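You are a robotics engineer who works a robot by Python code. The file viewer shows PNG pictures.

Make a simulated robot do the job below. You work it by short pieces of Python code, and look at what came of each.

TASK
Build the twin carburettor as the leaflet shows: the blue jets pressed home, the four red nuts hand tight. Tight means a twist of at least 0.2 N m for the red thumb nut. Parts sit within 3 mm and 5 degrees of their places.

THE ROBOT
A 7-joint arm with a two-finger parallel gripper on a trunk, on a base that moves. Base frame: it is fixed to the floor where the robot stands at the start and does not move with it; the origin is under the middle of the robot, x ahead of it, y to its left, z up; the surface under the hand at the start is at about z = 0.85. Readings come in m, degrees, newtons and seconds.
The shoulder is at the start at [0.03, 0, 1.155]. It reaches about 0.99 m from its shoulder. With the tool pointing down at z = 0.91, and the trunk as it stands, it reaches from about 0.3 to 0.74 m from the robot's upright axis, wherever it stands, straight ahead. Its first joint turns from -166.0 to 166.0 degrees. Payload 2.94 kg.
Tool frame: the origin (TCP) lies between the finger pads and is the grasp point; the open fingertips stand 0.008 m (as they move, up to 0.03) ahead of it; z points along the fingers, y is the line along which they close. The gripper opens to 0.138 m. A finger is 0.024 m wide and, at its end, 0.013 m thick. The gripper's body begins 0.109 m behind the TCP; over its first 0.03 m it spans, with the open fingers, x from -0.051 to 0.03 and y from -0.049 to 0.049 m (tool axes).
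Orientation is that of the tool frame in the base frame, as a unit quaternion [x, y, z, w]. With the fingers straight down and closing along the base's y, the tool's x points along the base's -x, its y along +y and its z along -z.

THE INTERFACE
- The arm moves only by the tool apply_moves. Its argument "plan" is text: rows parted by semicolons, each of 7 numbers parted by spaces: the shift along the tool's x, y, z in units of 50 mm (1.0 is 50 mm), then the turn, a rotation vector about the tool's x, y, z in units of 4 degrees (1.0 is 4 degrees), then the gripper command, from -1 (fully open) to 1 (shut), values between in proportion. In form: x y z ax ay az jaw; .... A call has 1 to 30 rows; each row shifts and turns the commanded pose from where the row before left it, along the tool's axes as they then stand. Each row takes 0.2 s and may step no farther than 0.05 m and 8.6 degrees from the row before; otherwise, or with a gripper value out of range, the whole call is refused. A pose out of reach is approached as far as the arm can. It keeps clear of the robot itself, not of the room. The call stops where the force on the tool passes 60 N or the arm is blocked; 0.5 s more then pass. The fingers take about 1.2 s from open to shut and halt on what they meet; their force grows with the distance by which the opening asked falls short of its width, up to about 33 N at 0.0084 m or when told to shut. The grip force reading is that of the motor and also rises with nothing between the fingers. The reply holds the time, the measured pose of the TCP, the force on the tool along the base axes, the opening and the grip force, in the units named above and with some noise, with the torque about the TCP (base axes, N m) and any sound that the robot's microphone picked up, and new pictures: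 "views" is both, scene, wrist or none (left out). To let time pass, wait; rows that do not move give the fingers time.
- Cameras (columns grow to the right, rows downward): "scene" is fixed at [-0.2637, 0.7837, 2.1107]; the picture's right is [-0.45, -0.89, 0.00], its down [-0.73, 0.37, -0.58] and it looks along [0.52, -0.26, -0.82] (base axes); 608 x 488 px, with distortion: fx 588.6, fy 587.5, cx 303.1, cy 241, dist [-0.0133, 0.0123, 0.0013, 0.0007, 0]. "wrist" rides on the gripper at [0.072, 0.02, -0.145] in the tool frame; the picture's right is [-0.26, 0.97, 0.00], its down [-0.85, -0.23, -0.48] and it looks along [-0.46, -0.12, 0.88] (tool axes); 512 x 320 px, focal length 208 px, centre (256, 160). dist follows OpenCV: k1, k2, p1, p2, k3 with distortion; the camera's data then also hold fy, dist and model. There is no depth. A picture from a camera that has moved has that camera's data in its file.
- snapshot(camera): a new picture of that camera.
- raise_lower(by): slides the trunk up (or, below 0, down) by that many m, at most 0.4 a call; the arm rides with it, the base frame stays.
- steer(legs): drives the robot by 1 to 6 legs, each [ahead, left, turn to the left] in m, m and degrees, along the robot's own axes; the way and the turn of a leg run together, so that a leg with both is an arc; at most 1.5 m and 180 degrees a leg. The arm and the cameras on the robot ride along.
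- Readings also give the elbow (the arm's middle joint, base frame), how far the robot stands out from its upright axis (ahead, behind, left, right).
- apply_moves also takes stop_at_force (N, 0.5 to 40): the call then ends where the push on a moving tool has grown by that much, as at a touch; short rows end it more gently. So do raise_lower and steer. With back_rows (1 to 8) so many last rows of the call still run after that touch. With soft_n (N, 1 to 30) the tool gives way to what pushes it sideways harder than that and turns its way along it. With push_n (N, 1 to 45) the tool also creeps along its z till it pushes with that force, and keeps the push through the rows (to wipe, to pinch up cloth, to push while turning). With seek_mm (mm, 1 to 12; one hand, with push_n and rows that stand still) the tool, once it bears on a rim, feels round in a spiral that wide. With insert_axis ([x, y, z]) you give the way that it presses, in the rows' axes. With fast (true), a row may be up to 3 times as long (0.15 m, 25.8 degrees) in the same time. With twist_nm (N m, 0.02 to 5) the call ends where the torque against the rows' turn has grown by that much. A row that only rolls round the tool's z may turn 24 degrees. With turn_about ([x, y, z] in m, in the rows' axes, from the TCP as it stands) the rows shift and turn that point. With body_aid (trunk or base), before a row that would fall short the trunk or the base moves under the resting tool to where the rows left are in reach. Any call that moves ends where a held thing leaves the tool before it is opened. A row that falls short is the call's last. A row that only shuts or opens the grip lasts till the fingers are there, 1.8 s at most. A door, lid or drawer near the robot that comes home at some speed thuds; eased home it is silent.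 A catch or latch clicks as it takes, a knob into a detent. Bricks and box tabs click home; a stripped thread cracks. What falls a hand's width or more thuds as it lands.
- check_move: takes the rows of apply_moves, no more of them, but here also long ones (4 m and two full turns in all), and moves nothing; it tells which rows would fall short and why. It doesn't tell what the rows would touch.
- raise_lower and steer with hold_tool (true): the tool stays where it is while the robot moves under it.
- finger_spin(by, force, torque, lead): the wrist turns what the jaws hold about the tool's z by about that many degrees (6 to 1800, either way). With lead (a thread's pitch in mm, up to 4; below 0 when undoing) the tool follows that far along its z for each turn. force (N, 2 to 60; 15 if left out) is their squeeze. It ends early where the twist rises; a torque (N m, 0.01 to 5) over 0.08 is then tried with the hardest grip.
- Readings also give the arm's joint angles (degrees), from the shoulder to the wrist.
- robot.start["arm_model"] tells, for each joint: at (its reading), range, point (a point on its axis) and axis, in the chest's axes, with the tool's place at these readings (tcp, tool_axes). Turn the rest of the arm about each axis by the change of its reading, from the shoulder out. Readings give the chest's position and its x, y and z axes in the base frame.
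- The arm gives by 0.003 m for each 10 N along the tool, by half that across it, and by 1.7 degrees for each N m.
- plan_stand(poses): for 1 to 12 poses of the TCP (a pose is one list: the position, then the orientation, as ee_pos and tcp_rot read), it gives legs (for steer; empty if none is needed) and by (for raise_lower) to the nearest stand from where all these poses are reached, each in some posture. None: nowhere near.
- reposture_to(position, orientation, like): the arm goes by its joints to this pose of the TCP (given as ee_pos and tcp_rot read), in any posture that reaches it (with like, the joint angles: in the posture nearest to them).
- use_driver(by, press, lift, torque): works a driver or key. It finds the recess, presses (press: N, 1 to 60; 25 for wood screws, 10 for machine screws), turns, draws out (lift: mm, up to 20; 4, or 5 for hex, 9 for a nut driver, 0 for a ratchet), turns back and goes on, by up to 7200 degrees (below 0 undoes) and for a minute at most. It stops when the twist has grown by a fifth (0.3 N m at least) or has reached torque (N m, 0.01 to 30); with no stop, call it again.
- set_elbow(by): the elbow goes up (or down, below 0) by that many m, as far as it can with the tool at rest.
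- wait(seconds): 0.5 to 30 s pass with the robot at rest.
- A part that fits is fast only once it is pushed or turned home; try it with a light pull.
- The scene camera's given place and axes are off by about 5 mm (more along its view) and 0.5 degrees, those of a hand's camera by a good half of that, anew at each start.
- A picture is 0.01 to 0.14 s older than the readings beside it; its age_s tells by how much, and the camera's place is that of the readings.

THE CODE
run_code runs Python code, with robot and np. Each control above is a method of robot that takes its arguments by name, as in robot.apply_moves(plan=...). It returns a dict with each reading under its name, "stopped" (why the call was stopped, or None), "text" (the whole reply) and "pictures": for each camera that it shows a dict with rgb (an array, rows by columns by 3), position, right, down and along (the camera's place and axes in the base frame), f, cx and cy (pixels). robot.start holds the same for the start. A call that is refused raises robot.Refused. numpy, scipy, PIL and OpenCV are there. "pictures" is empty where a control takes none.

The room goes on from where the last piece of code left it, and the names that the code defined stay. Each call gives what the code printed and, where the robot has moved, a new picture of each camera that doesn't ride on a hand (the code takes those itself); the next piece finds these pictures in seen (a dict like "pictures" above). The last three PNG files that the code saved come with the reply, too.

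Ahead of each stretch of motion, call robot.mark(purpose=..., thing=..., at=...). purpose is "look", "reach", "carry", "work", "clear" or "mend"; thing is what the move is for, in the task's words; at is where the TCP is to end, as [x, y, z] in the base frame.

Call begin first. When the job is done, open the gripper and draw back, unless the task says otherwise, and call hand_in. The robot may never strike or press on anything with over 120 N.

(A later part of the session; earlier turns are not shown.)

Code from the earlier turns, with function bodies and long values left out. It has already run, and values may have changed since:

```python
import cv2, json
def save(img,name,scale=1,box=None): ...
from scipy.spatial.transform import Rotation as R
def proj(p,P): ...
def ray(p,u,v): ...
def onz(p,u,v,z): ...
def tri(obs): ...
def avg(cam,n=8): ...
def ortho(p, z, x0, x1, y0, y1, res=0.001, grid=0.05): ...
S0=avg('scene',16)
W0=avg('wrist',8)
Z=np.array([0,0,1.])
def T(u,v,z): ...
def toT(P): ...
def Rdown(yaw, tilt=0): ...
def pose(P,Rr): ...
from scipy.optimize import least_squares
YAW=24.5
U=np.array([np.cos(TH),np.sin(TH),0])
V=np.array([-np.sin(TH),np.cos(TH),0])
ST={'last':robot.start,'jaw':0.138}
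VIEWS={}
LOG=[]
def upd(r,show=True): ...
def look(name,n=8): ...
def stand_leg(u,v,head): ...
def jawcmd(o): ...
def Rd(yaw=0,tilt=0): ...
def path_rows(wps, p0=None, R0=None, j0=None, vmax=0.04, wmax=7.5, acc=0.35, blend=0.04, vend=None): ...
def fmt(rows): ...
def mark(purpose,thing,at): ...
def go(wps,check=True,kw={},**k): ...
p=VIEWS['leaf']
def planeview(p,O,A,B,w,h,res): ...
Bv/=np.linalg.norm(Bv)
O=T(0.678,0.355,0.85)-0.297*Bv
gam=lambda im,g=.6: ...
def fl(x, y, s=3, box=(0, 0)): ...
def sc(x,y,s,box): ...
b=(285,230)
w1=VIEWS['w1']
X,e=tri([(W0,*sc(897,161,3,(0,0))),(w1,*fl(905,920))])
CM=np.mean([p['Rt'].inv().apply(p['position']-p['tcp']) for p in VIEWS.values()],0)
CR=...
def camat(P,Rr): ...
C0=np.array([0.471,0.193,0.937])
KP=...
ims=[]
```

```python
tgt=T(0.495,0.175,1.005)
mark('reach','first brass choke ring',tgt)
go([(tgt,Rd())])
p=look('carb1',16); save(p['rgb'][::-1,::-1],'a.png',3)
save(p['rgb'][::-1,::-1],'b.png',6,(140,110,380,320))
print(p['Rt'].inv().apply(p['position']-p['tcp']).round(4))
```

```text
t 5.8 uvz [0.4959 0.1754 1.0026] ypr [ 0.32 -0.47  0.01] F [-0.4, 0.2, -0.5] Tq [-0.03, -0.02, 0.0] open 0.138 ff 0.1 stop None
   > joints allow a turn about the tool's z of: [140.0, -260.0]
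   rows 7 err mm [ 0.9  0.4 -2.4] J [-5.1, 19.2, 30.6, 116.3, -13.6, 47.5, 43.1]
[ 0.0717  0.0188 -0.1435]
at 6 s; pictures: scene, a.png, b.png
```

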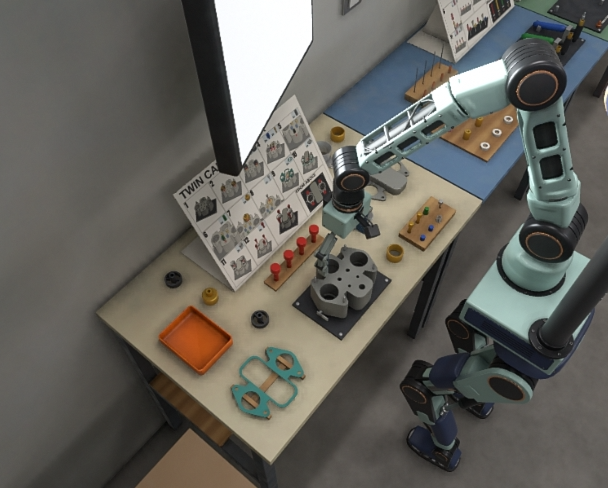

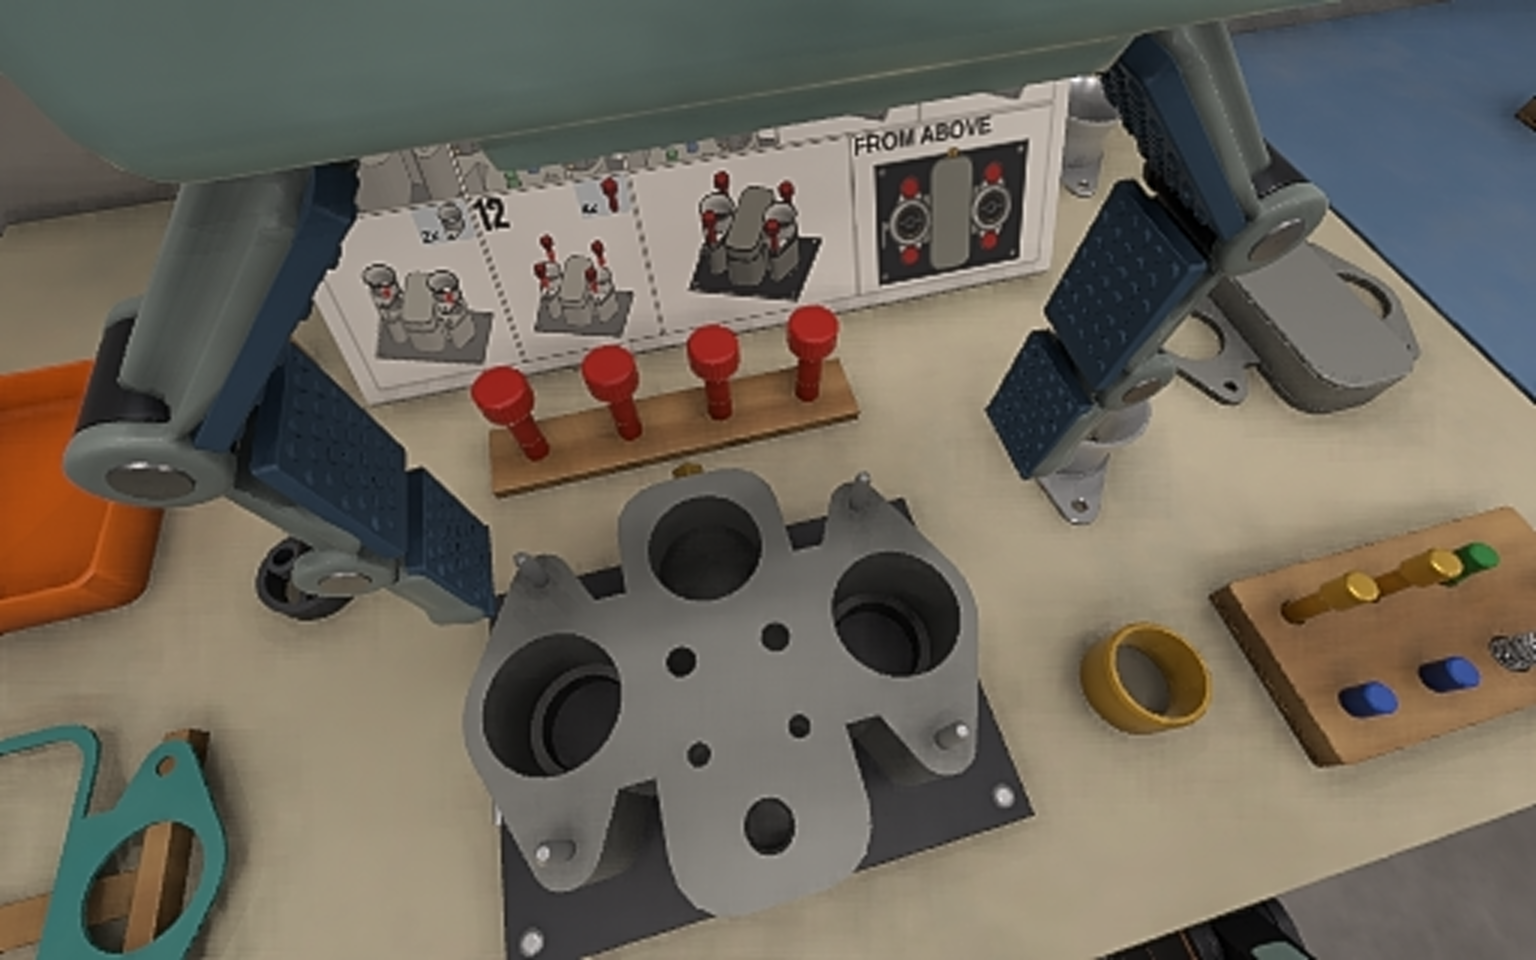

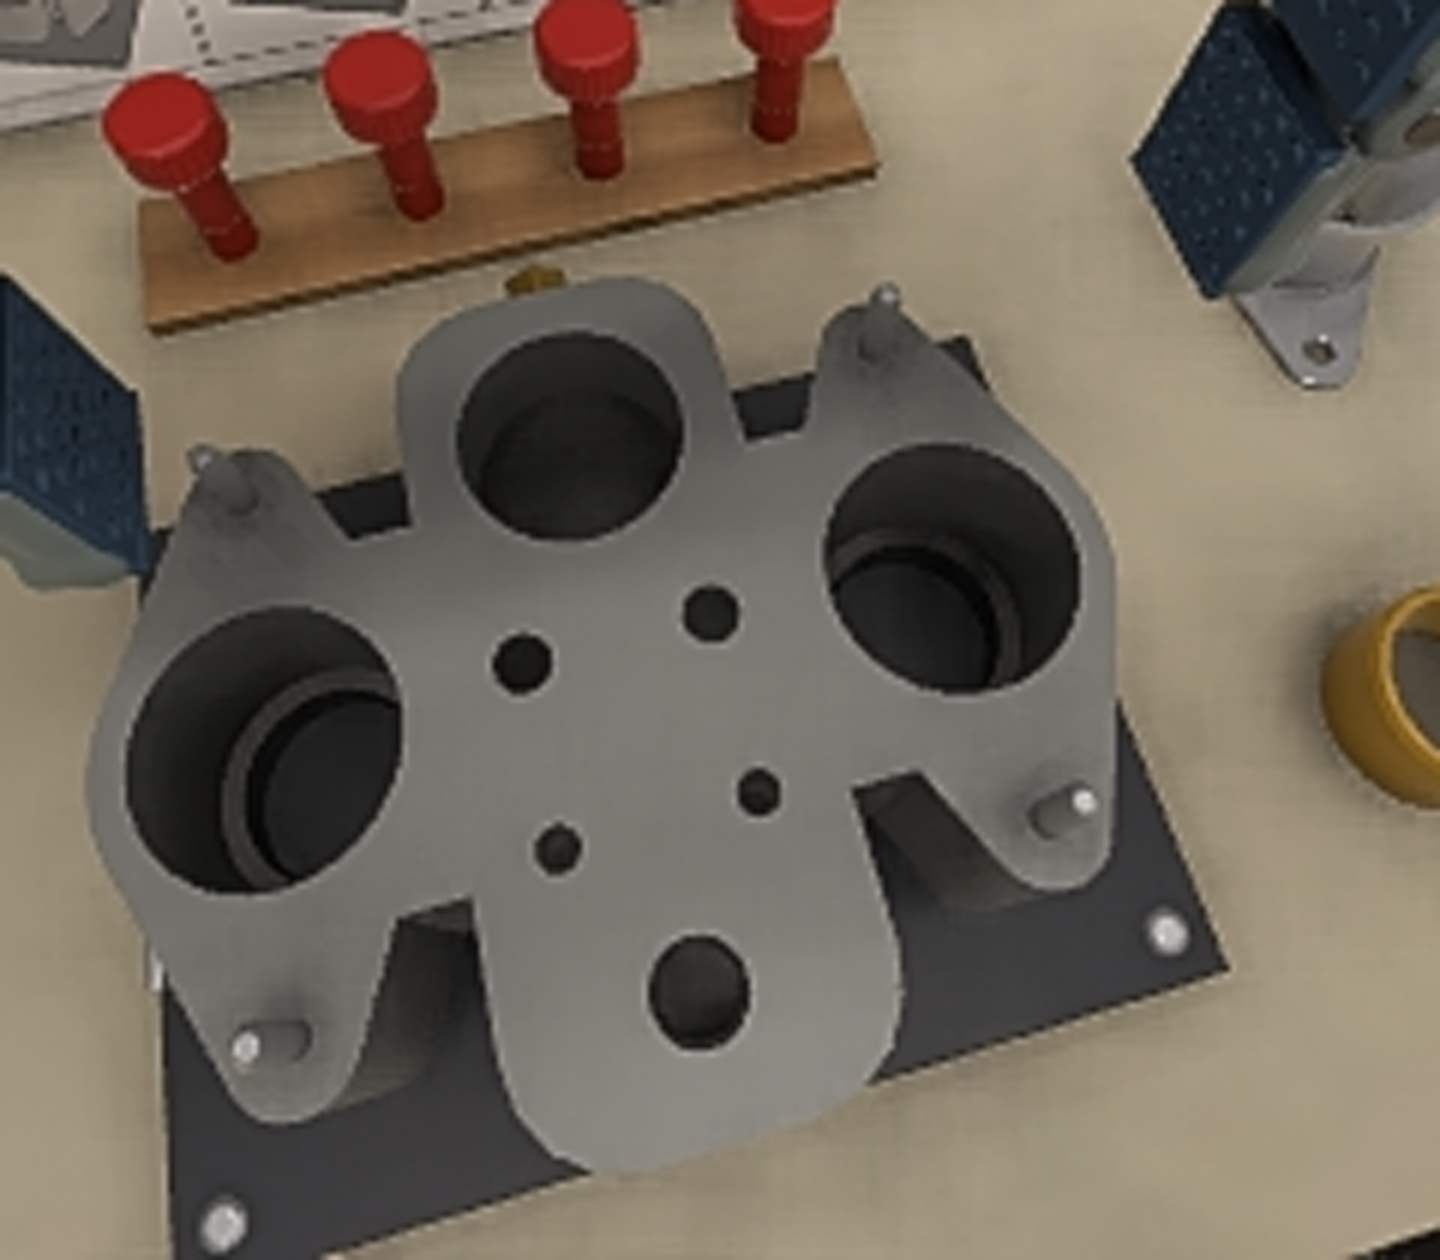

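```python
print(toT(ST['p']).round(4), np.round(p['position'],5), p['along'])
for i in range(3):
    r=robot.wait(seconds=0.5); q=robot.snapshot(camera='wrist')['pictures']['wrist']
    print(r['time_s'],r['ee_pos'],r['tcp_rot'],r['joint angles'],r['chest position'],r['robot x, y, heading'],q['position'],q['along'],q['right'])
print(r.keys())
```

```text
[0.4959 0.1754 1.0026] [0.3045 0.3516 1.1455] [ 0.4749  0.0825 -0.8761]
6.3 [0.379, 0.3657, 1.0024] [-0.214, 0.977, 0.0, 0.002] [-5.1, 19.4, 30.6, 116.1, -13.5, 47.7, 43.0] [0.1162, 0.0074, 1.1552] [0.1172, 0.0093, 24.6] [0.3049 0.3529 1.1457] [ 0.4749  0.0801 -0.8764] [-1.674e-01  9.859e-01 -5.000e-04]
6.8 [0.38, 0.3656, 1.0016] [-0.214, 0.977, 0.0, 0.002] [-5.1, 19.4, 30.6, 116.1, -13.6, 47.6, 43.0] [0.1162, 0.0074, 1.1552] [0.1172, 0.0093, 24.6] [0.3049 0.3529 1.1456] [ 0.475   0.0801 -0.8763] [-1.674e-01  9.859e-01 -5.000e-04]
7.3 [0.38, 0.3656, 1.0017] [-0.214, 0.977, 0.0, 0.002] [-5.1, 19.4, 30.6, 116.1, -13.6, 47.6, 43.0] [0.1162, 0.0074, 1.1552] [0.1172, 0.0093, 24.6] [0.3049 0.3529 1.1456] [ 0.4751  0.0802 -0.8763] [-1.674e-01  9.859e-01 -5.000e-04]
dict_keys(['stopped', 'text', 'time_s', 'ee_pos', 'tcp_rot', 'force', 'mean force', 'torque', 'opening', 'finger_force', 'joint angles', 'elbow', 'trunk travel left (down, up)', 'robot x, y, heading', 'stands out', 'chest position', 'chest axes', 'pictures'])
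at 7 s; pictures: scene
```

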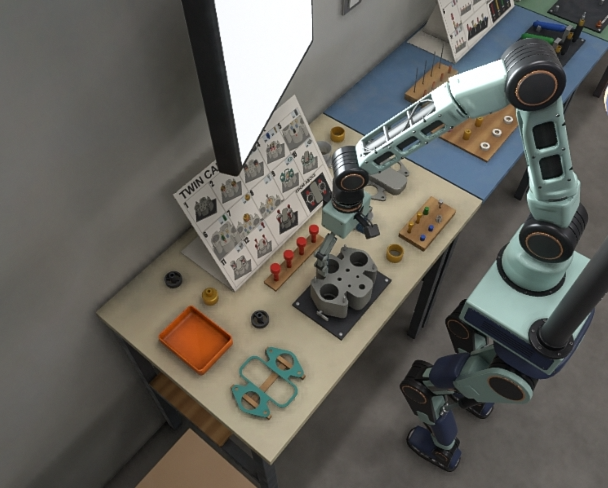

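```python
upd(r)
p2=look('carb2',16)
from scipy.ndimage import map_coordinates
def gray(p,ch=None):
    im=p['rgb'].astype(float)
    return im.mean(2) if ch is None else im@np.array(ch,float)
def circ3(c,r,a): return np.asarray(c)+r*(np.cos(a)[:,None]*U+np.sin(a)[:,None]*V)
def edgepts(p,c,r,sign=1,w=0.003,arc=(0,360),n=72,ch=None,thr=0.3):
    # image points of a round edge near circle (c, r); sign=+1: brighter outside, -1 darker, 0 either
    g=gray(p,ch); a=np.radians(np.linspace(arc[0],arc[1],n,endpoint=False)); rr=np.linspace(max(r-w,r*.15),r+w,61)
    P=np.stack([circ3(c,x,a) for x in rr],1); uv=proj(p,P)
    val=map_coordinates(g,[uv[...,1],uv[...,0]],order=3,mode='nearest')
    from scipy.ndimage import gaussian_filter1d
    d=gaussian_filter1d(val,2,axis=1,order=1); d=d*sign if sign else abs(d)
    out=[];st=[]
    for i in range(n):
        k=int(np.argmax(d[i]))
        if k<2 or k>58: continue
        if not(1<uv[i,k,0]<g.shape[1]-2 and 1<uv[i,k,1]<g.shape[0]-2): continue
        o=(d[i,k-1]-d[i,k+1])/(2*(d[i,k-1]-2*d[i,k]+d[i,k+1])-1e-9)
        out.append(uv[i,k]+o*(uv[i,k+1]-uv[i,k-1])/2); st.append(d[i,k])
    out=np.array(out);st=np.array(st)
    return out[st>thr*np.median(st)]
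def backz(p,uv,z):
    if 'dist' in p: return np.array([onz(p,a,b,z) for a,b in uv])
    d=((uv[:,0]-p['cx'])/p['f'])[:,None]*p['right']+((uv[:,1]-p['cy'])/p['f'])[:,None]*p['down']+p['along']
    return p['position']+d*((z-p['position'][2])/d[:,2])[:,None]
def fitc(p,c,r,fixr=False,it=2,**k):
    c=np.array(c,float)
    for _ in range(it):
        e=edgepts(p,c,r,**k); P=backz(p,e,c[2])
        f=lambda x: (np.linalg.norm(P[:,:2]-x[:2],axis=1)-(r if fixr else x[2]))*1000
        s=least_squares(f,[c[0],c[1],r],loss='cauchy',f_scale=0.25); c[:2]=s.x[:2]; r=r if fixr else s.x[2]
    res=f(s.x); return c,r,e[abs(res)<0.6],float(np.median(abs(res)))
H0={'tubeL':(0.002,.016,.005),'tubeR':(0.002,-.016,.005),'float':(.04,0,.0205),'boreL':(0,.058,.022),'boreR':(0,-.058,.022),'jetL':(-.027,.016,.0037),'jetR':(-.027,-.016,.0037),'pump':(-.051,0,.008)}
for nm in ('carb1','carb2'):
    for k,(a,b_,r_) in H0.items():
        c,r_,e,m=fitc(VIEWS[nm],T(C0[0]+a,C0[1]+b_,C0[2]),r_,it=3,w=0.004)
        print(nm,k,(toT(c)*1000).round(2),round(r_*1000,2),len(e),round(m,2))
```

```text
t 7.3 uvz [0.4974 0.1751 1.0017] ypr [ 0.21 -0.22 -0.05] F [-0.2, 1.0, 0.7] Tq [0.0, 0.0, 0.0] open 0.138 ff 0.1 stop None
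   > mean force: [-0.09, -0.21, 0.03]
carb1 tubeL [474.65 209.3  937.  ] 4.82 72 0.09
carb1 tubeR [474.59 177.27 937.  ] 4.77 72 0.07
carb1 float [512.66 193.16 937.  ] 20.31 72 0.1
carb1 boreL [472.83 251.37 937.  ] 21.84 72 0.06
carb1 boreR [472.5  135.27 937.  ] 21.8 72 0.07
carb1 jetL [445.68 209.44 937.  ] 3.5 72 0.09
carb1 jetR [445.66 177.36 937.  ] 3.44 72 0.06
carb1 pump [421.72 193.45 937.  ] 7.38 72 0.07
carb2 tubeL [474.89 209.63 937.  ] 4.82 72 0.07
carb2 tubeR [474.72 177.59 937.  ] 4.88 72 0.09
carb2 float [512.77 193.51 937.  ] 20.32 72 0.1
carb2 boreL [472.94 251.73 937.  ] 21.81 72 0.07
carb2 boreR [472.66 135.49 937.  ] 21.81 72 0.08
carb2 jetL [445.84 209.71 937.  ] 3.43 72 0.07
carb2 jetR [445.7  177.69 937.  ] 3.48 72 0.05
carb2 pump [421.74 193.74 937.  ] 7.36 72 0.04
at 7 s; pictures: none, as the robot has not moved
```

```python
vs=[VIEWS[k] for k in ('w0','w1','leaf','carb1','carb2')]
CR=R.from_matrix(np.mean([p['Rt'].inv().apply(np.array([p['right'],p['down'],p['along']])).T for p in vs],0))
print(CR.as_matrix().T.round(4), CR.as_euler('ZYX',degrees=True))
def camR(p): return R.from_matrix(np.array([p['right'],p['down'],p['along']]).T)
for p in vs: print((camR(p)*CR.inv()).inv().apply(p['position']-p['tcp']).round(4))
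CM=np.mean([(camR(p)*CR.inv()).inv().apply(p['position']-p['tcp']) for p in vs],0); print(CM)
ct=camat(np.zeros(3),R.identity())
def zoom(p,c,h=25,s=12,pts=None,g=0.7,flip=True):
    # enlarged crop about raw pixel c, with points drawn
    x0,y0=int(round(c[0]))-h,int(round(c[1]))-h
    M=np.array([[s,0,-s*x0+(s-1)/2],[0,s,-s*y0+(s-1)/2]],float)
    im=cv2.warpAffine(gam(p['rgb'],g),M,(2*h*s,2*h*s),flags=cv2.INTER_CUBIC)
    if pts is not None:
        for q in np.reshape(pts,(-1,2)):
            x,y=M@np.r_[q,1]; cv2.circle(im,(int(round(x)),int(round(y))),2 if len(np.reshape(pts,(-1,2)))<30 else 1,(255,0,255),-1)
    return np.ascontiguousarray(im[::-1,::-1]) if flip else im
ims=[]
for sy in (1,-1):
    P=np.array([[sx*.012,sy*.069,z] for sx in (1,-1) for z in (0.008,-0.002,-0.012,-0.022)])
    uv=proj(ct,P); print(uv[[0,4]])
    ims.append(zoom(p2,uv.mean(0),35,11,uv,.5))
save(np.hstack(ims),'a.png')
```

```text
[[-2.615e-01  9.652e-01 -1.000e-04]
 [-8.485e-01 -2.299e-01 -4.767e-01]
 [-4.601e-01 -1.246e-01  8.791e-01]] [ 1.05156661e+02  3.68170698e-03 -2.84669643e+01]
[ 0.0722  0.0208 -0.1434]
[ 0.0725  0.0187 -0.1431]
[ 0.0742  0.0212 -0.1432]
[ 0.072   0.0187 -0.1434]
[ 0.0727  0.0197 -0.1443]
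[ 0.07270374  0.0198191  -0.14350033]
[[340.9954842  117.03912983]
 [343.20402562 145.40863174]]
[[171.59520019 159.65191411]
 [183.80583228 182.7914405 ]]
at 7 s; pictures: a.png
```

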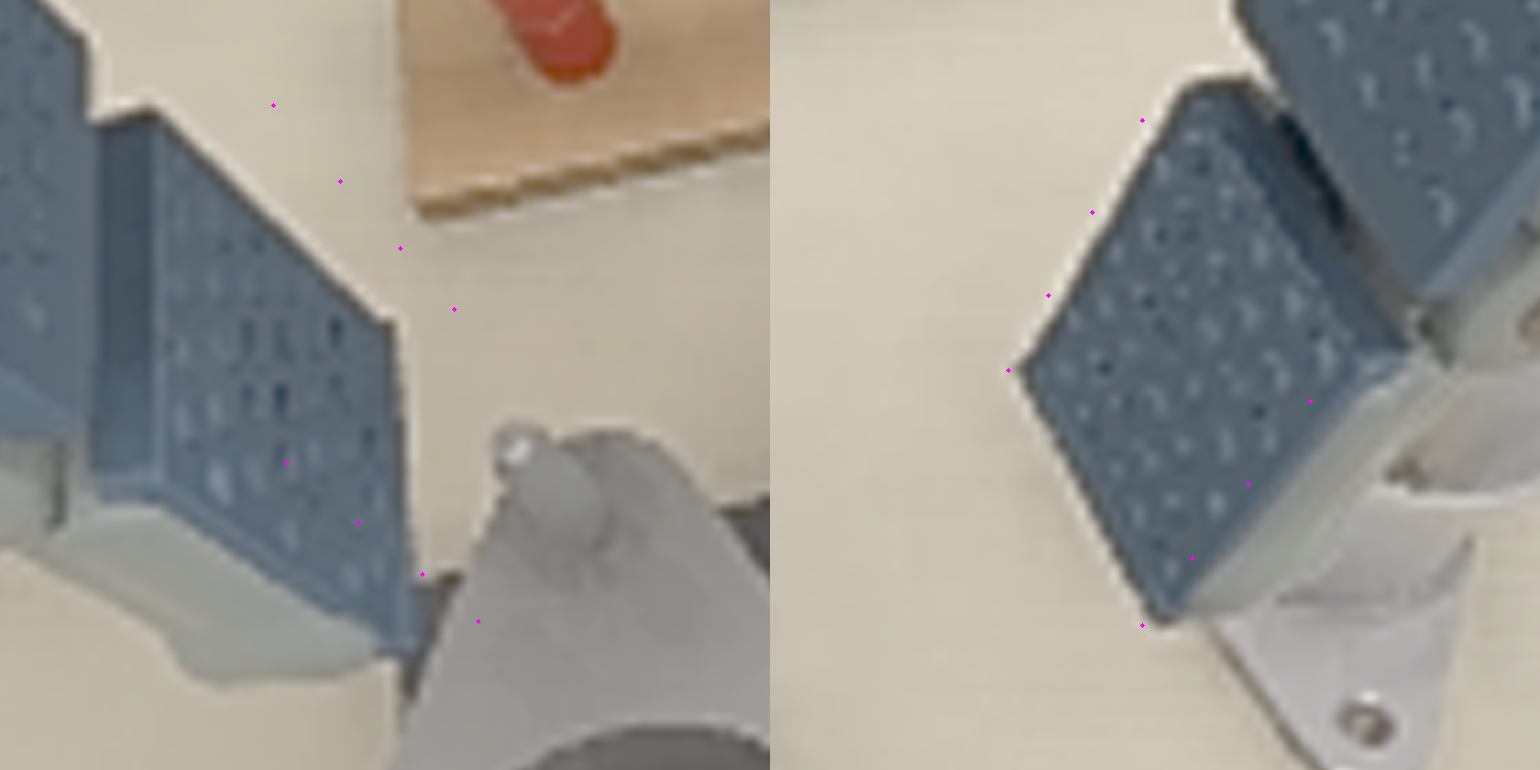

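```python
ims=[]
for nm in ('w0','w1','carb2'):
    p=VIEWS[nm]; q=dict(p); q['rgb']=gam(p['rgb'],.8)
    def orthoT(p,z,u0,u1,v0,v1,res=0.0005,grid=0.02,g=None):
        us=np.arange(u1,u0,-res); vs_=np.arange(v1,v0,-res); A,B=np.meshgrid(us,vs_,indexing='ij')
        uv=proj(p,A[...,None]*U+B[...,None]*V+z*Z).astype(np.float32)
        im=cv2.remap(p['rgb'] if g is None else gam(p['rgb'],g),uv[...,0],uv[...,1],cv2.INTER_CUBIC)
        if grid:
            ov=im.copy()
            for gx in np.arange(np.ceil(u0/grid)*grid,u1,grid):
                r=int(round((u1-gx)/res)); cv2.line(ov,(0,r),(im.shape[1],r),(255,255,0),1)
            for gy in np.arange(np.ceil(v0/grid)*grid,v1,grid):
                c=int(round((v1-gy)/res)); cv2.line(ov,(c,0),(c,im.shape[0]),(255,255,0),1)
            im=cv2.addWeighted(ov,.25,im,.75,0)
            for gx in np.arange(np.ceil(u0/grid)*grid,u1,grid): cv2.putText(im,'%.0f'%(gx*1000),(0,int(round((u1-gx)/res))),0,.4,(255,255,255),1)
            for gy in np.arange(np.ceil(v0/grid)*grid,v1,grid): cv2.putText(im,'%.0f'%(gy*1000),(int(round((v1-gy)/res)),12),0,.4,(255,255,255),1)
        return im
    save(orthoT(q,0.865,0.36,0.86,-0.28,0.16,0.0004),nm+'.png')
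```

```text
at 7 s; pictures: w0.png, w1.png, carb2.png
```

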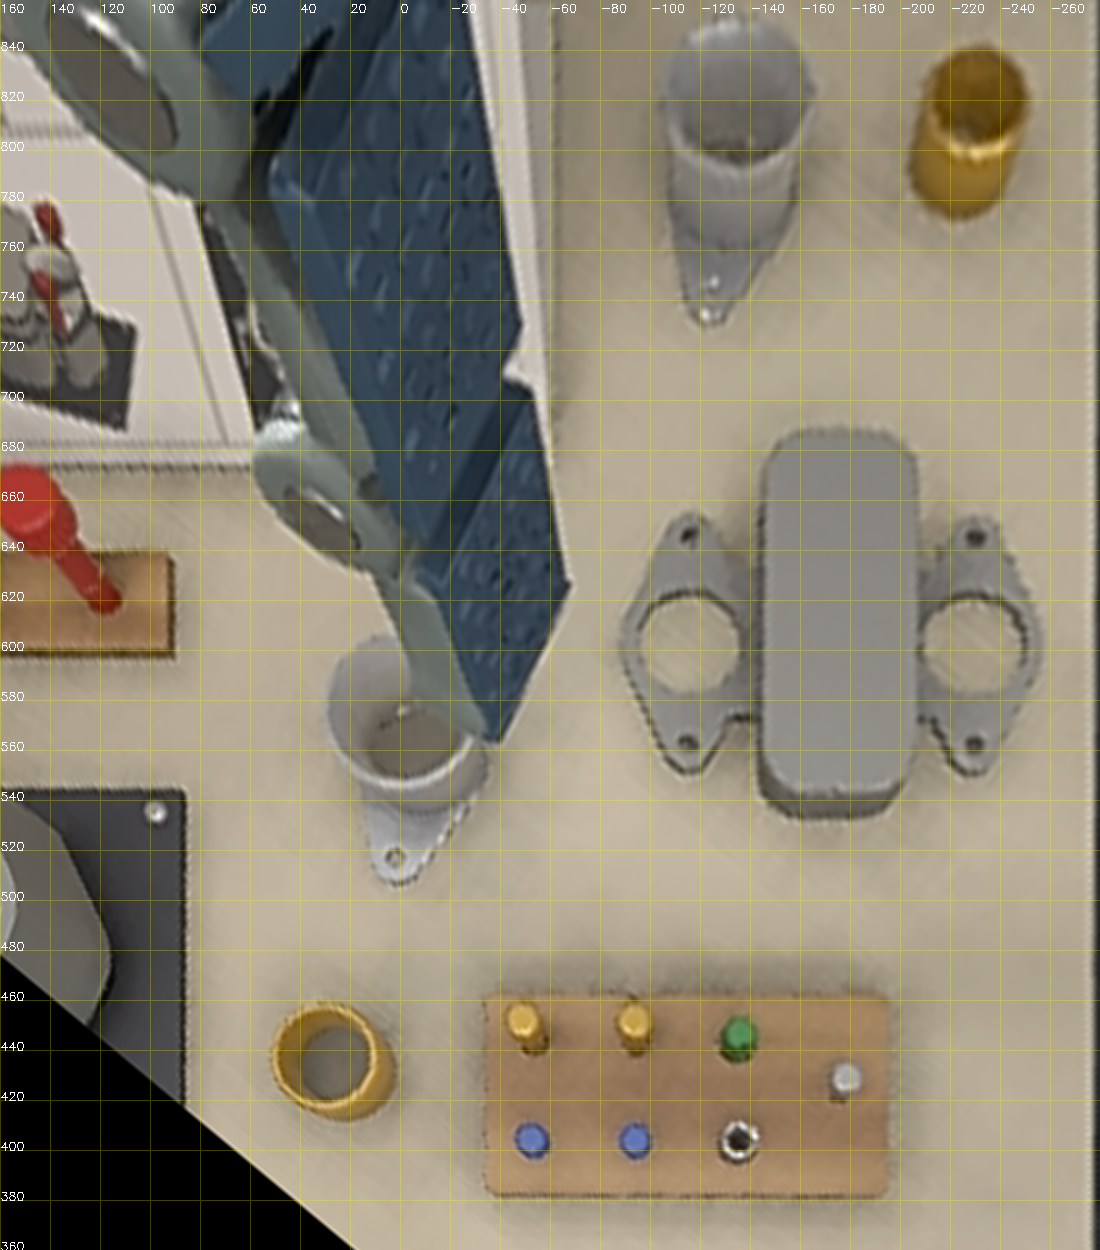

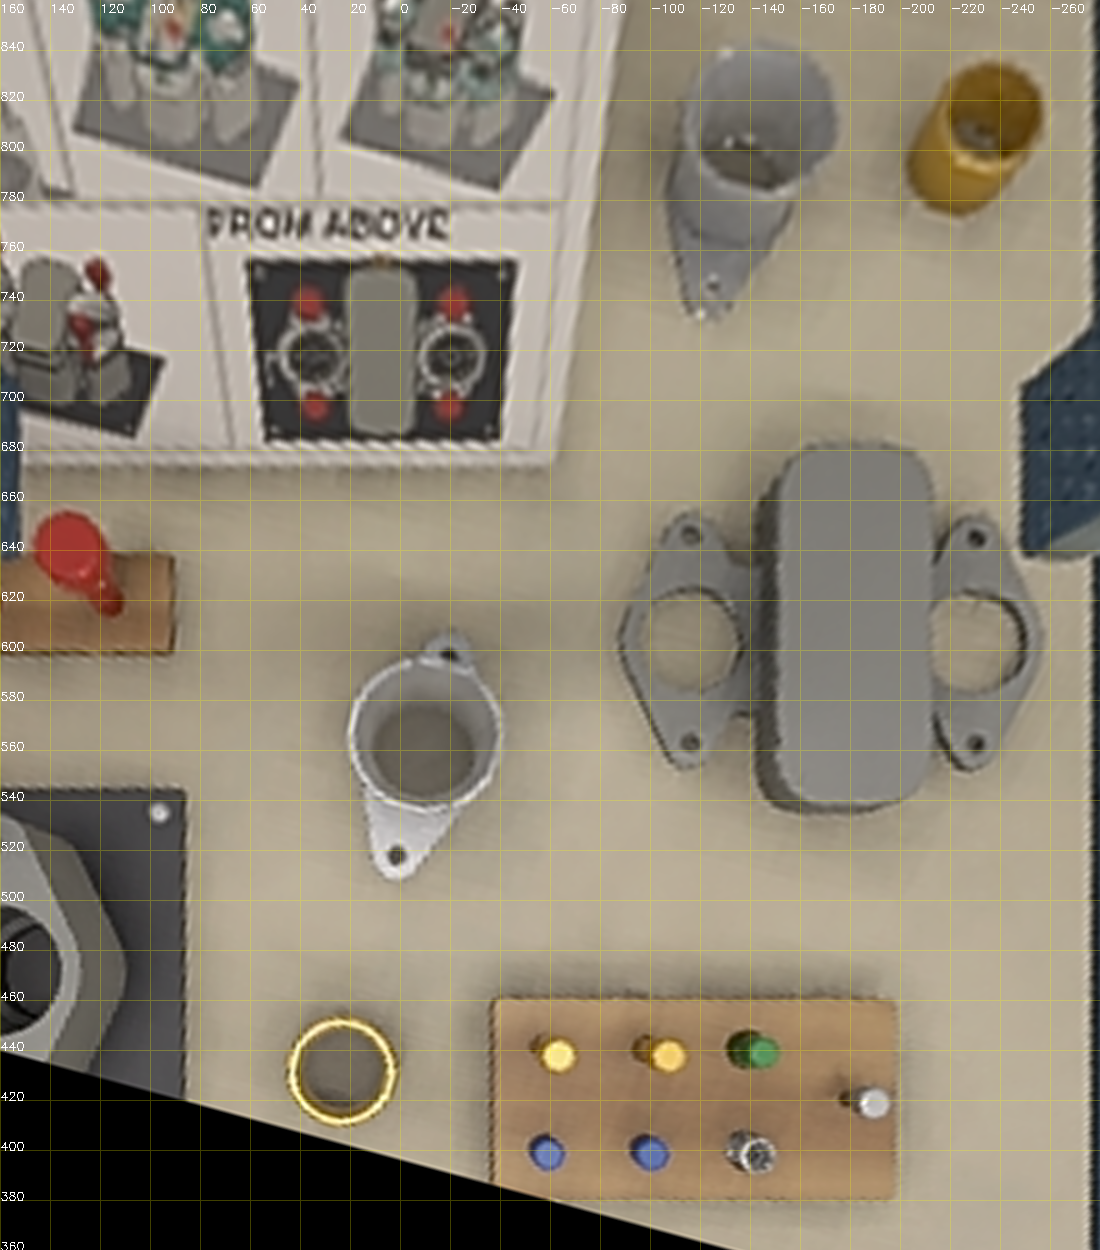

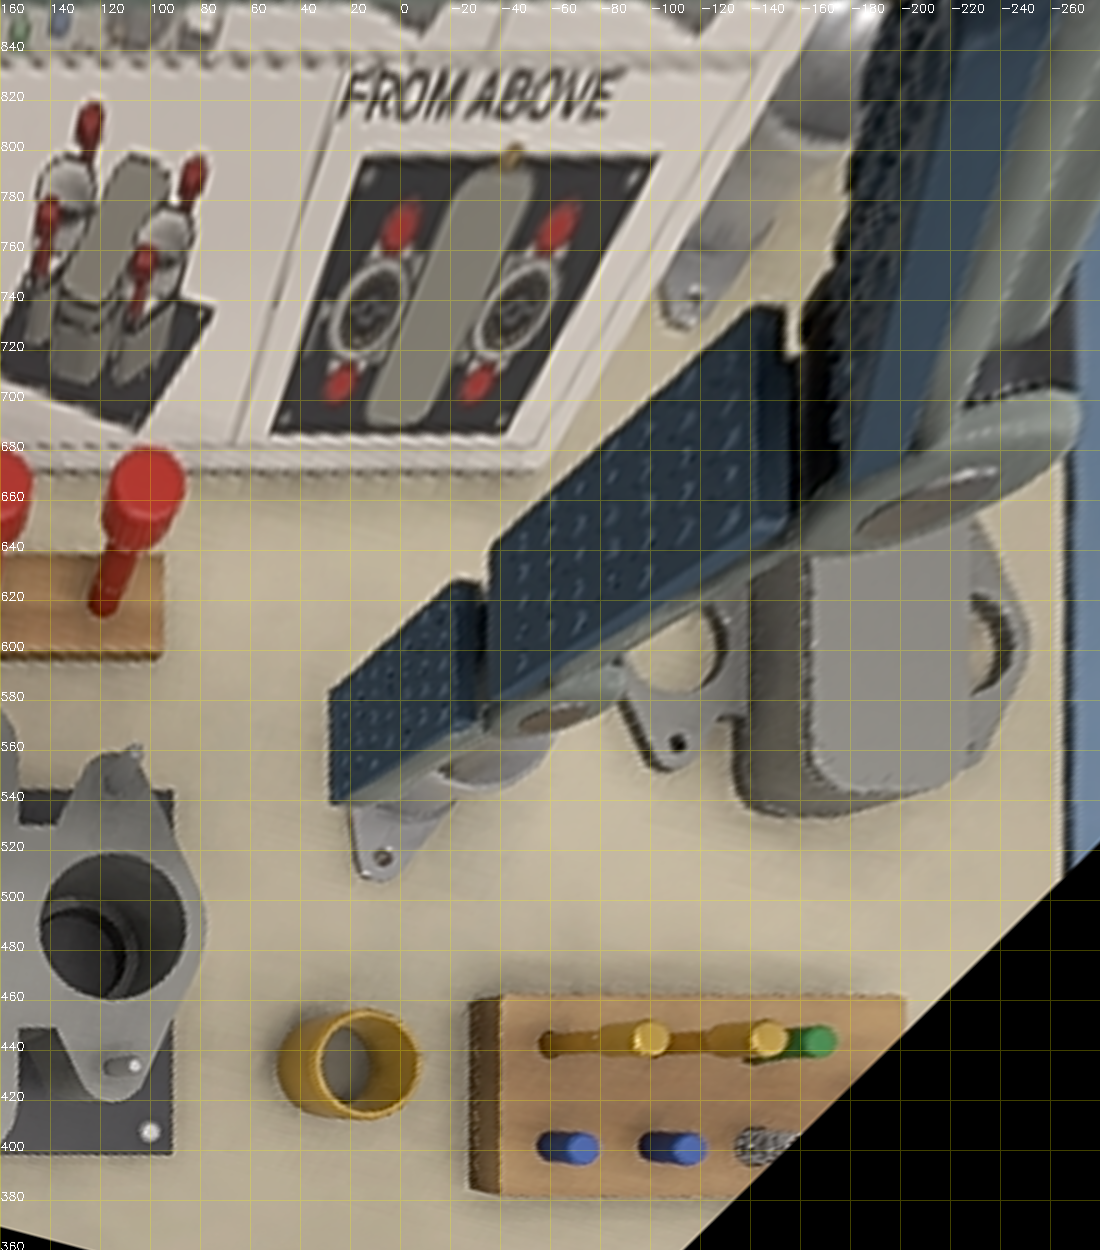

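```python
OBS={}  # feature -> {view: raw pixel}
def addo(f,v,uv): OBS.setdefault(f,{})[v]=np.array(uv,float)
man={'w0':dict(scFR=(156,812),hA=(395,857),cFL=(689,535),cNL=(689,743),cFR=(975,538),cNR=(975,744),j1=(532,1139),j2=(635,1139),t1=(523,1020),t2=(634,1021),gr=(739,1033),nd=(847,1078),rA=(327,1057),rB=(980,95)),
'w1':dict(scFR=(159,812),hA=(397,855),cFL=(692,535),cNL=(691,742),cFR=(976,537),cNR=(977,743),j1=(549,1153),j2=(653,1153),t1=(559,1055),t2=(670,1055),gr=(765,1052),nd=(875,1103),rA=(342,1072),rB=(995,112)),
'carb2':dict(hA=(384,858),cNL=(678,743),j1=(582,1148),j2=(686,1148),t1=(650,1038),t2=(768,1039),gr=(819,1041),rA=(367,1062))}
for v,d in man.items():
    for f,(x,y) in d.items(): addo(f,v,proj(VIEWS[v],T(0.86-y*.0004,0.16-x*.0004,.865)))
for v,ks in (('carb2',H0),('w1',['tubeL','tubeR','float','boreR'])):
    for k in ks:
        a,b_,r_=H0[k]; c,r_,e,m=fitc(VIEWS[v],T(C0[0]+a,C0[1]+b_,C0[2]),r_,it=3,w=0.004); addo(k,v,proj(VIEWS[v],c)); 
        if v=='w1': print(k,toT(c).round(4),r_,m)
# static mask of the gripper
st=np.std([VIEWS[v]['rgb'].astype(float)/VIEWS[v]['rgb'][285:,200:400].mean() for v in ('w0','w1','leaf','carb2')],0).mean(2)
mask=(cv2.GaussianBlur(st,(0,0),1.5)<0.12).astype(np.uint8); mask=cv2.morphologyEx(mask,cv2.MORPH_OPEN,np.ones((5,5))); mask=cv2.dilate(mask,np.ones((9,9)))
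res=0.0005
def rect(v):
    p=VIEWS[v]; q=dict(p); q['rgb']=np.dstack([255-255*mask]*3).astype(np.uint8)
    return planeview(p,O,-V,Bv,0.42,0.297,res).mean(2).astype(np.float32), planeview(q,O,-V,Bv,0.42,0.297,res)[...,0]>200
RC={v:rect(v) for v in ('leaf','w1','carb2','w0')}
def sub(m):
    _,mx,_,(x,y)=cv2.minMaxLoc(m)
    if not(0<x<m.shape[1]-1 and 0<y<m.shape[0]-1): return None,0
    f=lambda a,b,c:(a-c)/(2*(a-2*b+c))
    return np.array([x+f(*m[y,x-1:x+2]),y+f(*m[y-1:y+2,x])]),mx
ref=cv2.GaussianBlur(RC['leaf'][0],(0,0),2); n=0
for y in range(60,560,40):
    for x in range(60,800,40):
        h=22;s_=16
        if not RC['leaf'][1][y-h:y+h,x-h:x+h].all(): continue
        t=ref[y-h:y+h,x-h:x+h]; gy,gx=np.gradient(t); ev=np.linalg.eigvalsh([[(gx*gx).mean(),(gx*gy).mean()],[(gx*gy).mean(),(gy*gy).mean()]])
        if ev[0]<3: continue
        for v in ('w1','carb2','w0'):
            if not RC[v][1][y-h-6:y+h+6,x-h-6:x+h+6].all(): continue
            o,mx=sub(cv2.matchTemplate(cv2.GaussianBlur(RC[v][0],(0,0),1.5)[y-h-s_:y+h+s_,x-h-s_:x+h+s_],t,cv2.TM_CCOEFF_NORMED))
            if mx>0.9:
                o=o-s_; f='L%d_%d'%(x,y); addo(f,'leaf',proj(VIEWS['leaf'],O-V*x*res+Bv*y*res)); addo(f,v,proj(VIEWS[v],O-V*(x+o[0])*res+Bv*(y+o[1])*res)); n+=1
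print(n)
def corr(p,d):
    # true camera = given camera moved by d (tool axes: shift, turn)
    Rt=camR(p)*CR.inv(); M=(Rt*R.from_rotvec(d[3:6])*CR).as_matrix(); q=dict(p)
    q['position']=p['position']+Rt.apply(d[:3]); q['right'],q['down'],q['along']=M.T
    if len(d)>6: q['f']=p['f']*(1+d[6])
    return q
def ba(extra=None,nd=6,verbose=True):
    fs=[f for f in OBS if len(OBS[f])>1]
    def pts(d):
        cv={v:corr(p,d) for v,p in VIEWS.items()}; out=[];X={}
        for f in fs:
            A=np.zeros((3,3));b=np.zeros(3); X0=tri([(cv[v],*uv) for v,uv in OBS[f].items()])[0]
            for v,uv in OBS[f].items():
                o,dd=ray(cv[v],*uv); M=(np.eye(3)-np.outer(dd,dd))/np.sum((X0-o)**2); A+=M;b+=M@o
            X[f]=np.linalg.solve(A,b)
            out+=[(proj(cv[v],X[f])-uv)/0.2 for v,uv in OBS[f].items()]
        return np.concatenate(out),X
    def fun(x):
        d=x*1e-3; r=[pts(d)[0],d[:3]/0.003,d[3:6]/0.006,d[6:]/0.01]
        if extra: r.append(extra(d))
        return np.concatenate(r)
    s=least_squares(fun,np.zeros(nd),loss='soft_l1',diff_step=None,x_scale=1.0); d=s.x*1e-3; r,X=pts(d)
    sd=np.sqrt(np.diag(np.linalg.inv(s.jac.T@s.jac)))
    print('d mm/mrad',s.x.round(2),'sd',sd.round(2),'rms px',np.sqrt(np.mean(r**2))*.2,'before',np.sqrt(np.mean(pts(d*0)[0]**2))*.2)
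    return d,X
D,X=ba()
for f in X:
    if f[0]!='L': print(f,(toT(X[f])*1000).round(1))
ba(nd=7);
ct=corr(camat(np.zeros(3),R.identity()),D); ims=[]
for sy in (1,-1):
    P=np.array([[sx*.012,sy*.069,z] for sx in (1,-1) for z in (0.008,-0.002,-0.012,-0.022)])
    uv=proj(ct,P); ims.append(zoom(p2,uv.mean(0),35,11,uv,.5))
save(np.hstack(ims),'a.png'); save(mask*255,'b.png')
```

```text
tubeL [0.4736 0.2091 0.937 ] 0.004656938276959489 0.05554630195715249
tubeR [0.4735 0.1771 0.937 ] 0.004775185969023297 0.1078481830298736
float [0.5116 0.1929 0.937 ] 0.020297365471915456 0.11148437395795165
boreR [0.4715 0.135  0.937 ] 0.021745480192966314 0.10433023344601916
114
d mm/mrad [-3.23 -4.21  8.95 -1.4  -9.27  0.67] sd [0.26 0.46 0.3  0.39 0.67 0.27] rms px 0.10442290747575507 before 0.5705309460479961
scFR [543.3  94.1 851. ]
hA [525.6  -2.5 849.1]
cFL [ 655.3 -122.1  852.5]
cNL [ 571.7 -122.1  850.5]
cFR [ 655.7 -238.7  849.9]
cNR [ 571.7 -238.8  849.4]
j1 [407.8 -61.  871.6]
j2 [ 407.8 -100.9  871. ]
t1 [447.2 -60.9 896.6]
t2 [ 447.  -101.1  896.5]
gr [ 447.2 -140.8  879.3]
nd [ 428.7 -180.8  882.9]
rA [439.8  18.7 870.2]
rB [ 810.2 -233.8  874.3]
tubeL [480.3 205.7 927.8]
tubeR [480.1 173.6 927.9]
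float [518.3 189.5 928.1]
boreR [478.  131.4 927.9]
d mm/mrad [-5.11 -4.23 10.19 -0.93 -8.59  1.18 -6.89] sd [0.62 0.47 0.46 0.4  0.68 0.31 2.05] rms px 0.09607972759763471 before 0.5705309460479961
at 7 s; pictures: a.png, b.png
```

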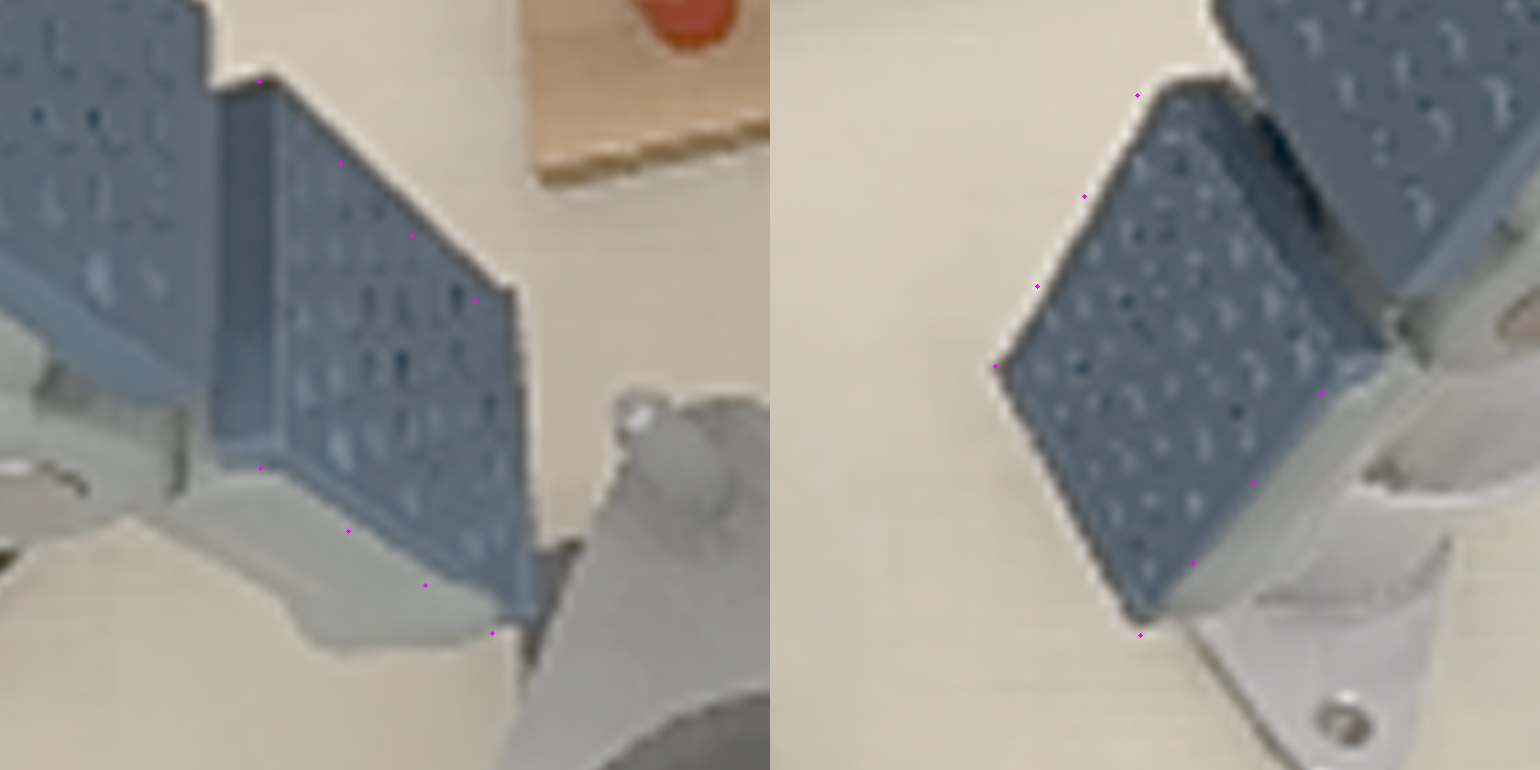

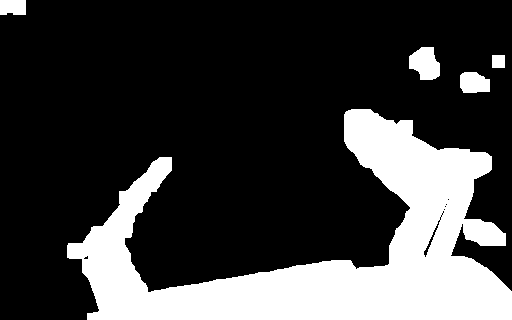

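```python
def unzoom(c,h,s,X_,Y_):
    x0,y0=int(round(c[0]))-h,int(round(c[1]))-h
    return np.array([x0+((2*h*s-1-X_)-(s-1)/2)/s, y0+((2*h*s-1-Y_)-(s-1)/2)/s])
FING=[]
for sy,pts_ in ((1,[(513,290),(535,620),(275,76),(278,462)]),(-1,[(229,372),(368,627),(395,85),(585,378)])):
    P=np.array([[sx*.012,sy*.069,z] for sx in (1,-1) for z in (0.008,-0.002,-0.012,-0.022)]); c=proj(ct,P).mean(0)
    for (sx,top),q in zip(((-1,0),(1,0),(-1,1),(1,1)),pts_): FING.append((sx,sy,top,unzoom(c,35,11,*q)))
SLACK={'w1':1.,'leaf':1.5,'carb1':1.}
def ba2(fing=True,extra=None,x0=None):
    fs=[f for f in OBS if len(OBS[f])>1]; vs_=sorted({v for f in fs for v in OBS[f]})
    fi=np.concatenate([[i]*len(OBS[f]) for i,f in enumerate(fs)]); vi=np.array([vs_.index(v) for f in fs for v in OBS[f]]); uv=np.array([q for f in fs for q in OBS[f].values()])
    sig=np.array([0.4 if f[0]=='L' else 0.2 for f in fs])[fi]
    def cams(x):
        out=[]
        for i,v in enumerate(vs_):
            e=x[10+6*i:16+6*i]*1e-3; q=corr(VIEWS[v],x[:6]*1e-3+e); out.append(q)
        return out
    def fun(x,ret=False):
        cs=cams(x); o=np.array([c['position'] for c in cs])[vi]; M=np.array([[c['right'],c['down'],c['along']] for c in cs])[vi]
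        dc=np.c_[(uv-[256,160])/208,np.ones(len(uv))]; d=np.einsum('nij,ni->nj',M,dc); d/=np.linalg.norm(d,axis=1)[:,None]
        Q=np.eye(3)-d[:,:,None]*d[:,None,:]; w=np.ones(len(uv))
        for _ in range(2):
            A=np.zeros((len(fs),3,3));b=np.zeros((len(fs),3)); np.add.at(A,fi,Q*w[:,None,None]); np.add.at(b,fi,np.einsum('nij,nj->ni',Q,o)*w[:,None])
            X=np.linalg.solve(A,b[...,None])[...,0]; w=1/np.sum((X[fi]-o)**2,1)
        pc=np.einsum('nij,nj->ni',M,X[fi]-o); e=pc[:,:2]/pc[:,2:]*208+[256,160]-uv
        r=[(e/sig[:,None]).ravel(),x[:3]/3.5,x[3:6]/6]
        for i,v in enumerate(vs_):
            k=SLACK.get(v,0.15); r+=[x[10+6*i:13+6*i]/(0.5*k),x[13+6*i:16+6*i]/(1.5*k)]
        r.append(x[6:10]/[0.6,0.5,0.5,5])
        rf=[]
        if fing:
            c=corr(camat(np.zeros(3),R.identity()),x[:6]*1e-3)
            for sx,sy,top,q in FING:
                rf.append((proj(c,[sx*(.0113+x[6]*1e-3),sy*(.069+x[7]*1e-3),0.008+x[8]*1e-3-top*(0.03+x[9]*1e-3)])-q))
            r.append(np.ravel(rf)/0.6)
        Xd=dict(zip(fs,X))
        if extra: r.append(extra(x[:6]*1e-3,Xd,dict(zip(vs_,cs))))
        return (e,Xd,rf) if ret else np.concatenate(r)
    s=least_squares(fun,np.zeros(10+6*len(vs_))+1e-3,loss='soft_l1',jac='3-point'); e,X,rf=fun(s.x,True)
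    sd=np.sqrt(np.diag(np.linalg.inv(s.jac.T@s.jac)))
    print('d',s.x[:6].round(2),'sd',sd[:6].round(2),'pad',s.x[6:10].round(2),'rms',np.sqrt((e**2).mean()).round(3)); 
    if fing: print(np.round(rf,1).tolist())
    for i,v in enumerate(vs_): print(' ',v,s.x[10+6*i:16+6*i].round(2))
    return s.x[:6]*1e-3,X
ba2(False); D,X=ba2()
for f in X:
    if f[0]!='L': print(f,(toT(X[f])*1000).round(1))
```

```text
d [-1.9   0.01  7.21  1.9  -2.96  1.18] sd [1.48 1.78 2.44 1.24 3.12 2.48] pad [-0. -0. -0.  0.] rms 0.071
  carb2 [ 0.   -0.01  0.01 -0.03 -0.    0.02]
  leaf [-0.33  0.02  0.09  0.11 -0.71  0.68]
  w0 [-0.   -0.    0.    0.04  0.02 -0.05]
  w1 [ 0.06  0.69 -0.61 -0.52 -0.84  1.21]
d [-3.82 -2.13  6.82  0.85 -2.81  3.38] sd [0.66 0.35 1.25 0.87 3.   1.53] pad [0.44 0.06 0.05 2.39] rms 0.072
[[0.6, -1.3], [0.7, -0.7], [-0.5, 0.4], [-0.7, 1.0], [-0.6, -0.0], [-0.7, -0.5], [0.2, 0.2], [0.9, 0.4]]
  carb2 [ 0.01 -0.    0.   -0.03 -0.    0.03]
  leaf [-0.5  -0.33  1.    0.65 -0.83  0.73]
  w0 [-0.01  0.    0.    0.03  0.01 -0.06]
  w1 [ 0.23  0.26 -0.8  -0.12 -0.48  1.13]
scFR [541.6  95.1 853. ]
hA [523.6  -1.3 851.2]
cFL [ 652.4 -121.1  854.9]
cNL [ 569.3 -120.9  852.6]
cFR [ 651.8 -237.   853.4]
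cNR [ 568.  -236.5  854. ]
j1 [405.9 -59.3 874.7]
j2 [405.8 -99.1 874.3]
t1 [445.5 -59.3 899.4]
t2 [445.1 -99.4 899.5]
gr [ 445.  -139.1  882.5]
nd [ 426.3 -178.4  888.5]
rA [438.2  20.2 872.9]
rB [ 806.4 -232.9  875.9]
tubeL [479.3 207.1 930.5]
tubeR [479.1 175.1 930.5]
float [517.3 190.9 930.3]
boreR [476.9 133.  930.4]
at 7 s; pictures: none, as the robot has not moved
```

```python
CMS=[]
def campose():
    q=robot.snapshot(camera='wrist')['pictures']['wrist']; Rt=camR(q)*CR.inv()
    return q['position']-Rt.apply(CM),Rt,q
def ypr(Rr): return (R.from_euler('z',-YAW,degrees=True)*Rr*R.from_quat([0,1,0,0]).inv()).as_euler('ZYX',degrees=True)
def upd(r,show=True):
    ST['last']=r; LOG.append(r)
    ST['p'],ST['R'],q=campose(); CMS.append((ST['R'].inv().apply(q['position']-np.array(r['ee_pos'])),(R.from_quat(r['tcp_rot']).inv()*ST['R']).as_rotvec()))
    if show:
        print('t',r['time_s'],'uvz',(toT(ST['p'])*1000).round(1),'ypr',ypr(ST['R']).round(2),'F',r.get('mean force',r['force']),'Tq',r['torque'],'open',r['opening'],'ff',r['finger_force'],'stop',r['stopped'])
        known=('time_s','ee_pos','tcp_rot','force:','torque:','opening','finger_force','joint angles','elbow','trunk','robot x','stands out','chest','joints allow','mean force')
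        for l in r['text'].split('\n'):
            if not l.startswith(known): print('   >',l)
    return r
upd(ST['last']); ST['pc'],ST['Rc']=ST['p'].copy(),ST['R']
def sync(): ST['pc'],ST['Rc']=ST['p'].copy(),ST['R']
def run(rows,j=None,**kw):
    r=robot.apply_moves(plan=fmt(rows),**kw)
    for w in rows:
        ST['pc']=ST['pc']+ST['Rc'].apply(np.array(w[:3])*0.05); ST['Rc']=ST['Rc']*R.from_rotvec(np.radians(np.array(w[3:6])*4))
    ST['jaw']=0.069*(1-rows[-1][6]); upd(r)
    print('   rows',len(rows),'meas-cmd mm',(toT(ST['p']-ST['pc'])*1000).round(1),'deg',np.degrees(toT((ST['R']*ST['Rc'].inv()).as_rotvec())).round(2),'J',r['joint angles'])
    if r['stopped'] or 'push_n' in kw or 'soft_n' in kw: sync()
    return r
def go(wps,check=True,kw={},hold=0,pre=[],post=[],**k):
    rows,j=path_rows(wps,p0=ST['pc'],R0=ST['Rc'],**k)
    rows=list(pre)+rows+[np.r_[np.zeros(6),jawcmd(j)]]*hold+list(post)
    assert len(rows)<=30,len(rows)
    if check:
        t=robot.check_move(plan=fmt(rows))['text']
        if 'every row is in reach' not in t: print('CHECK:',t); raise RuntimeError('short')
    return run(rows,**kw)
def still(o): return np.r_[np.zeros(6),jawcmd(o)]
def look(name,n=8):
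    p=avg('wrist',n); p['tcp']=ST['p'].copy(); p['Rt']=ST['R']; p['open']=ST['last']['opening']; VIEWS[name]=p; return corr(p,D)
def cv(name): return corr(VIEWS[name],D)
tgt=T(0.438,0.0205,0.925)
mark('reach','first brass choke ring',tgt)
go([(T(0.445,0.03,1.0),Rd(),0.066),(tgt,Rd(),0.062)],hold=2)
p=look('ringA'); save(p['rgb'][::-1,::-1],'a.png',3)
```

```text
t 7.3 uvz [ 497.4  174.9 1002.5] ypr [ 0.29 -0.32 -0.12] F [-0.09, -0.21, 0.03] Tq [0.0, 0.0, 0.0] open 0.138 ff 0.1 stop None
t 9.5 uvz [436.5  18.9 925.1] ypr [-0.03  0.2   0.13] F [0.0, -0.26, -0.3] Tq [-0.01, 0.01, 0.0] open 0.0623 ff 0.1 stop None
   rows 10 meas-cmd mm [-1.5 -1.6  0.1] deg [ 0.13  0.2  -0.03] J [9.5, 14.8, 22.6, 140.0, -12.5, 27.0, 23.6]
at 10 s; pictures: scene, a.png
```

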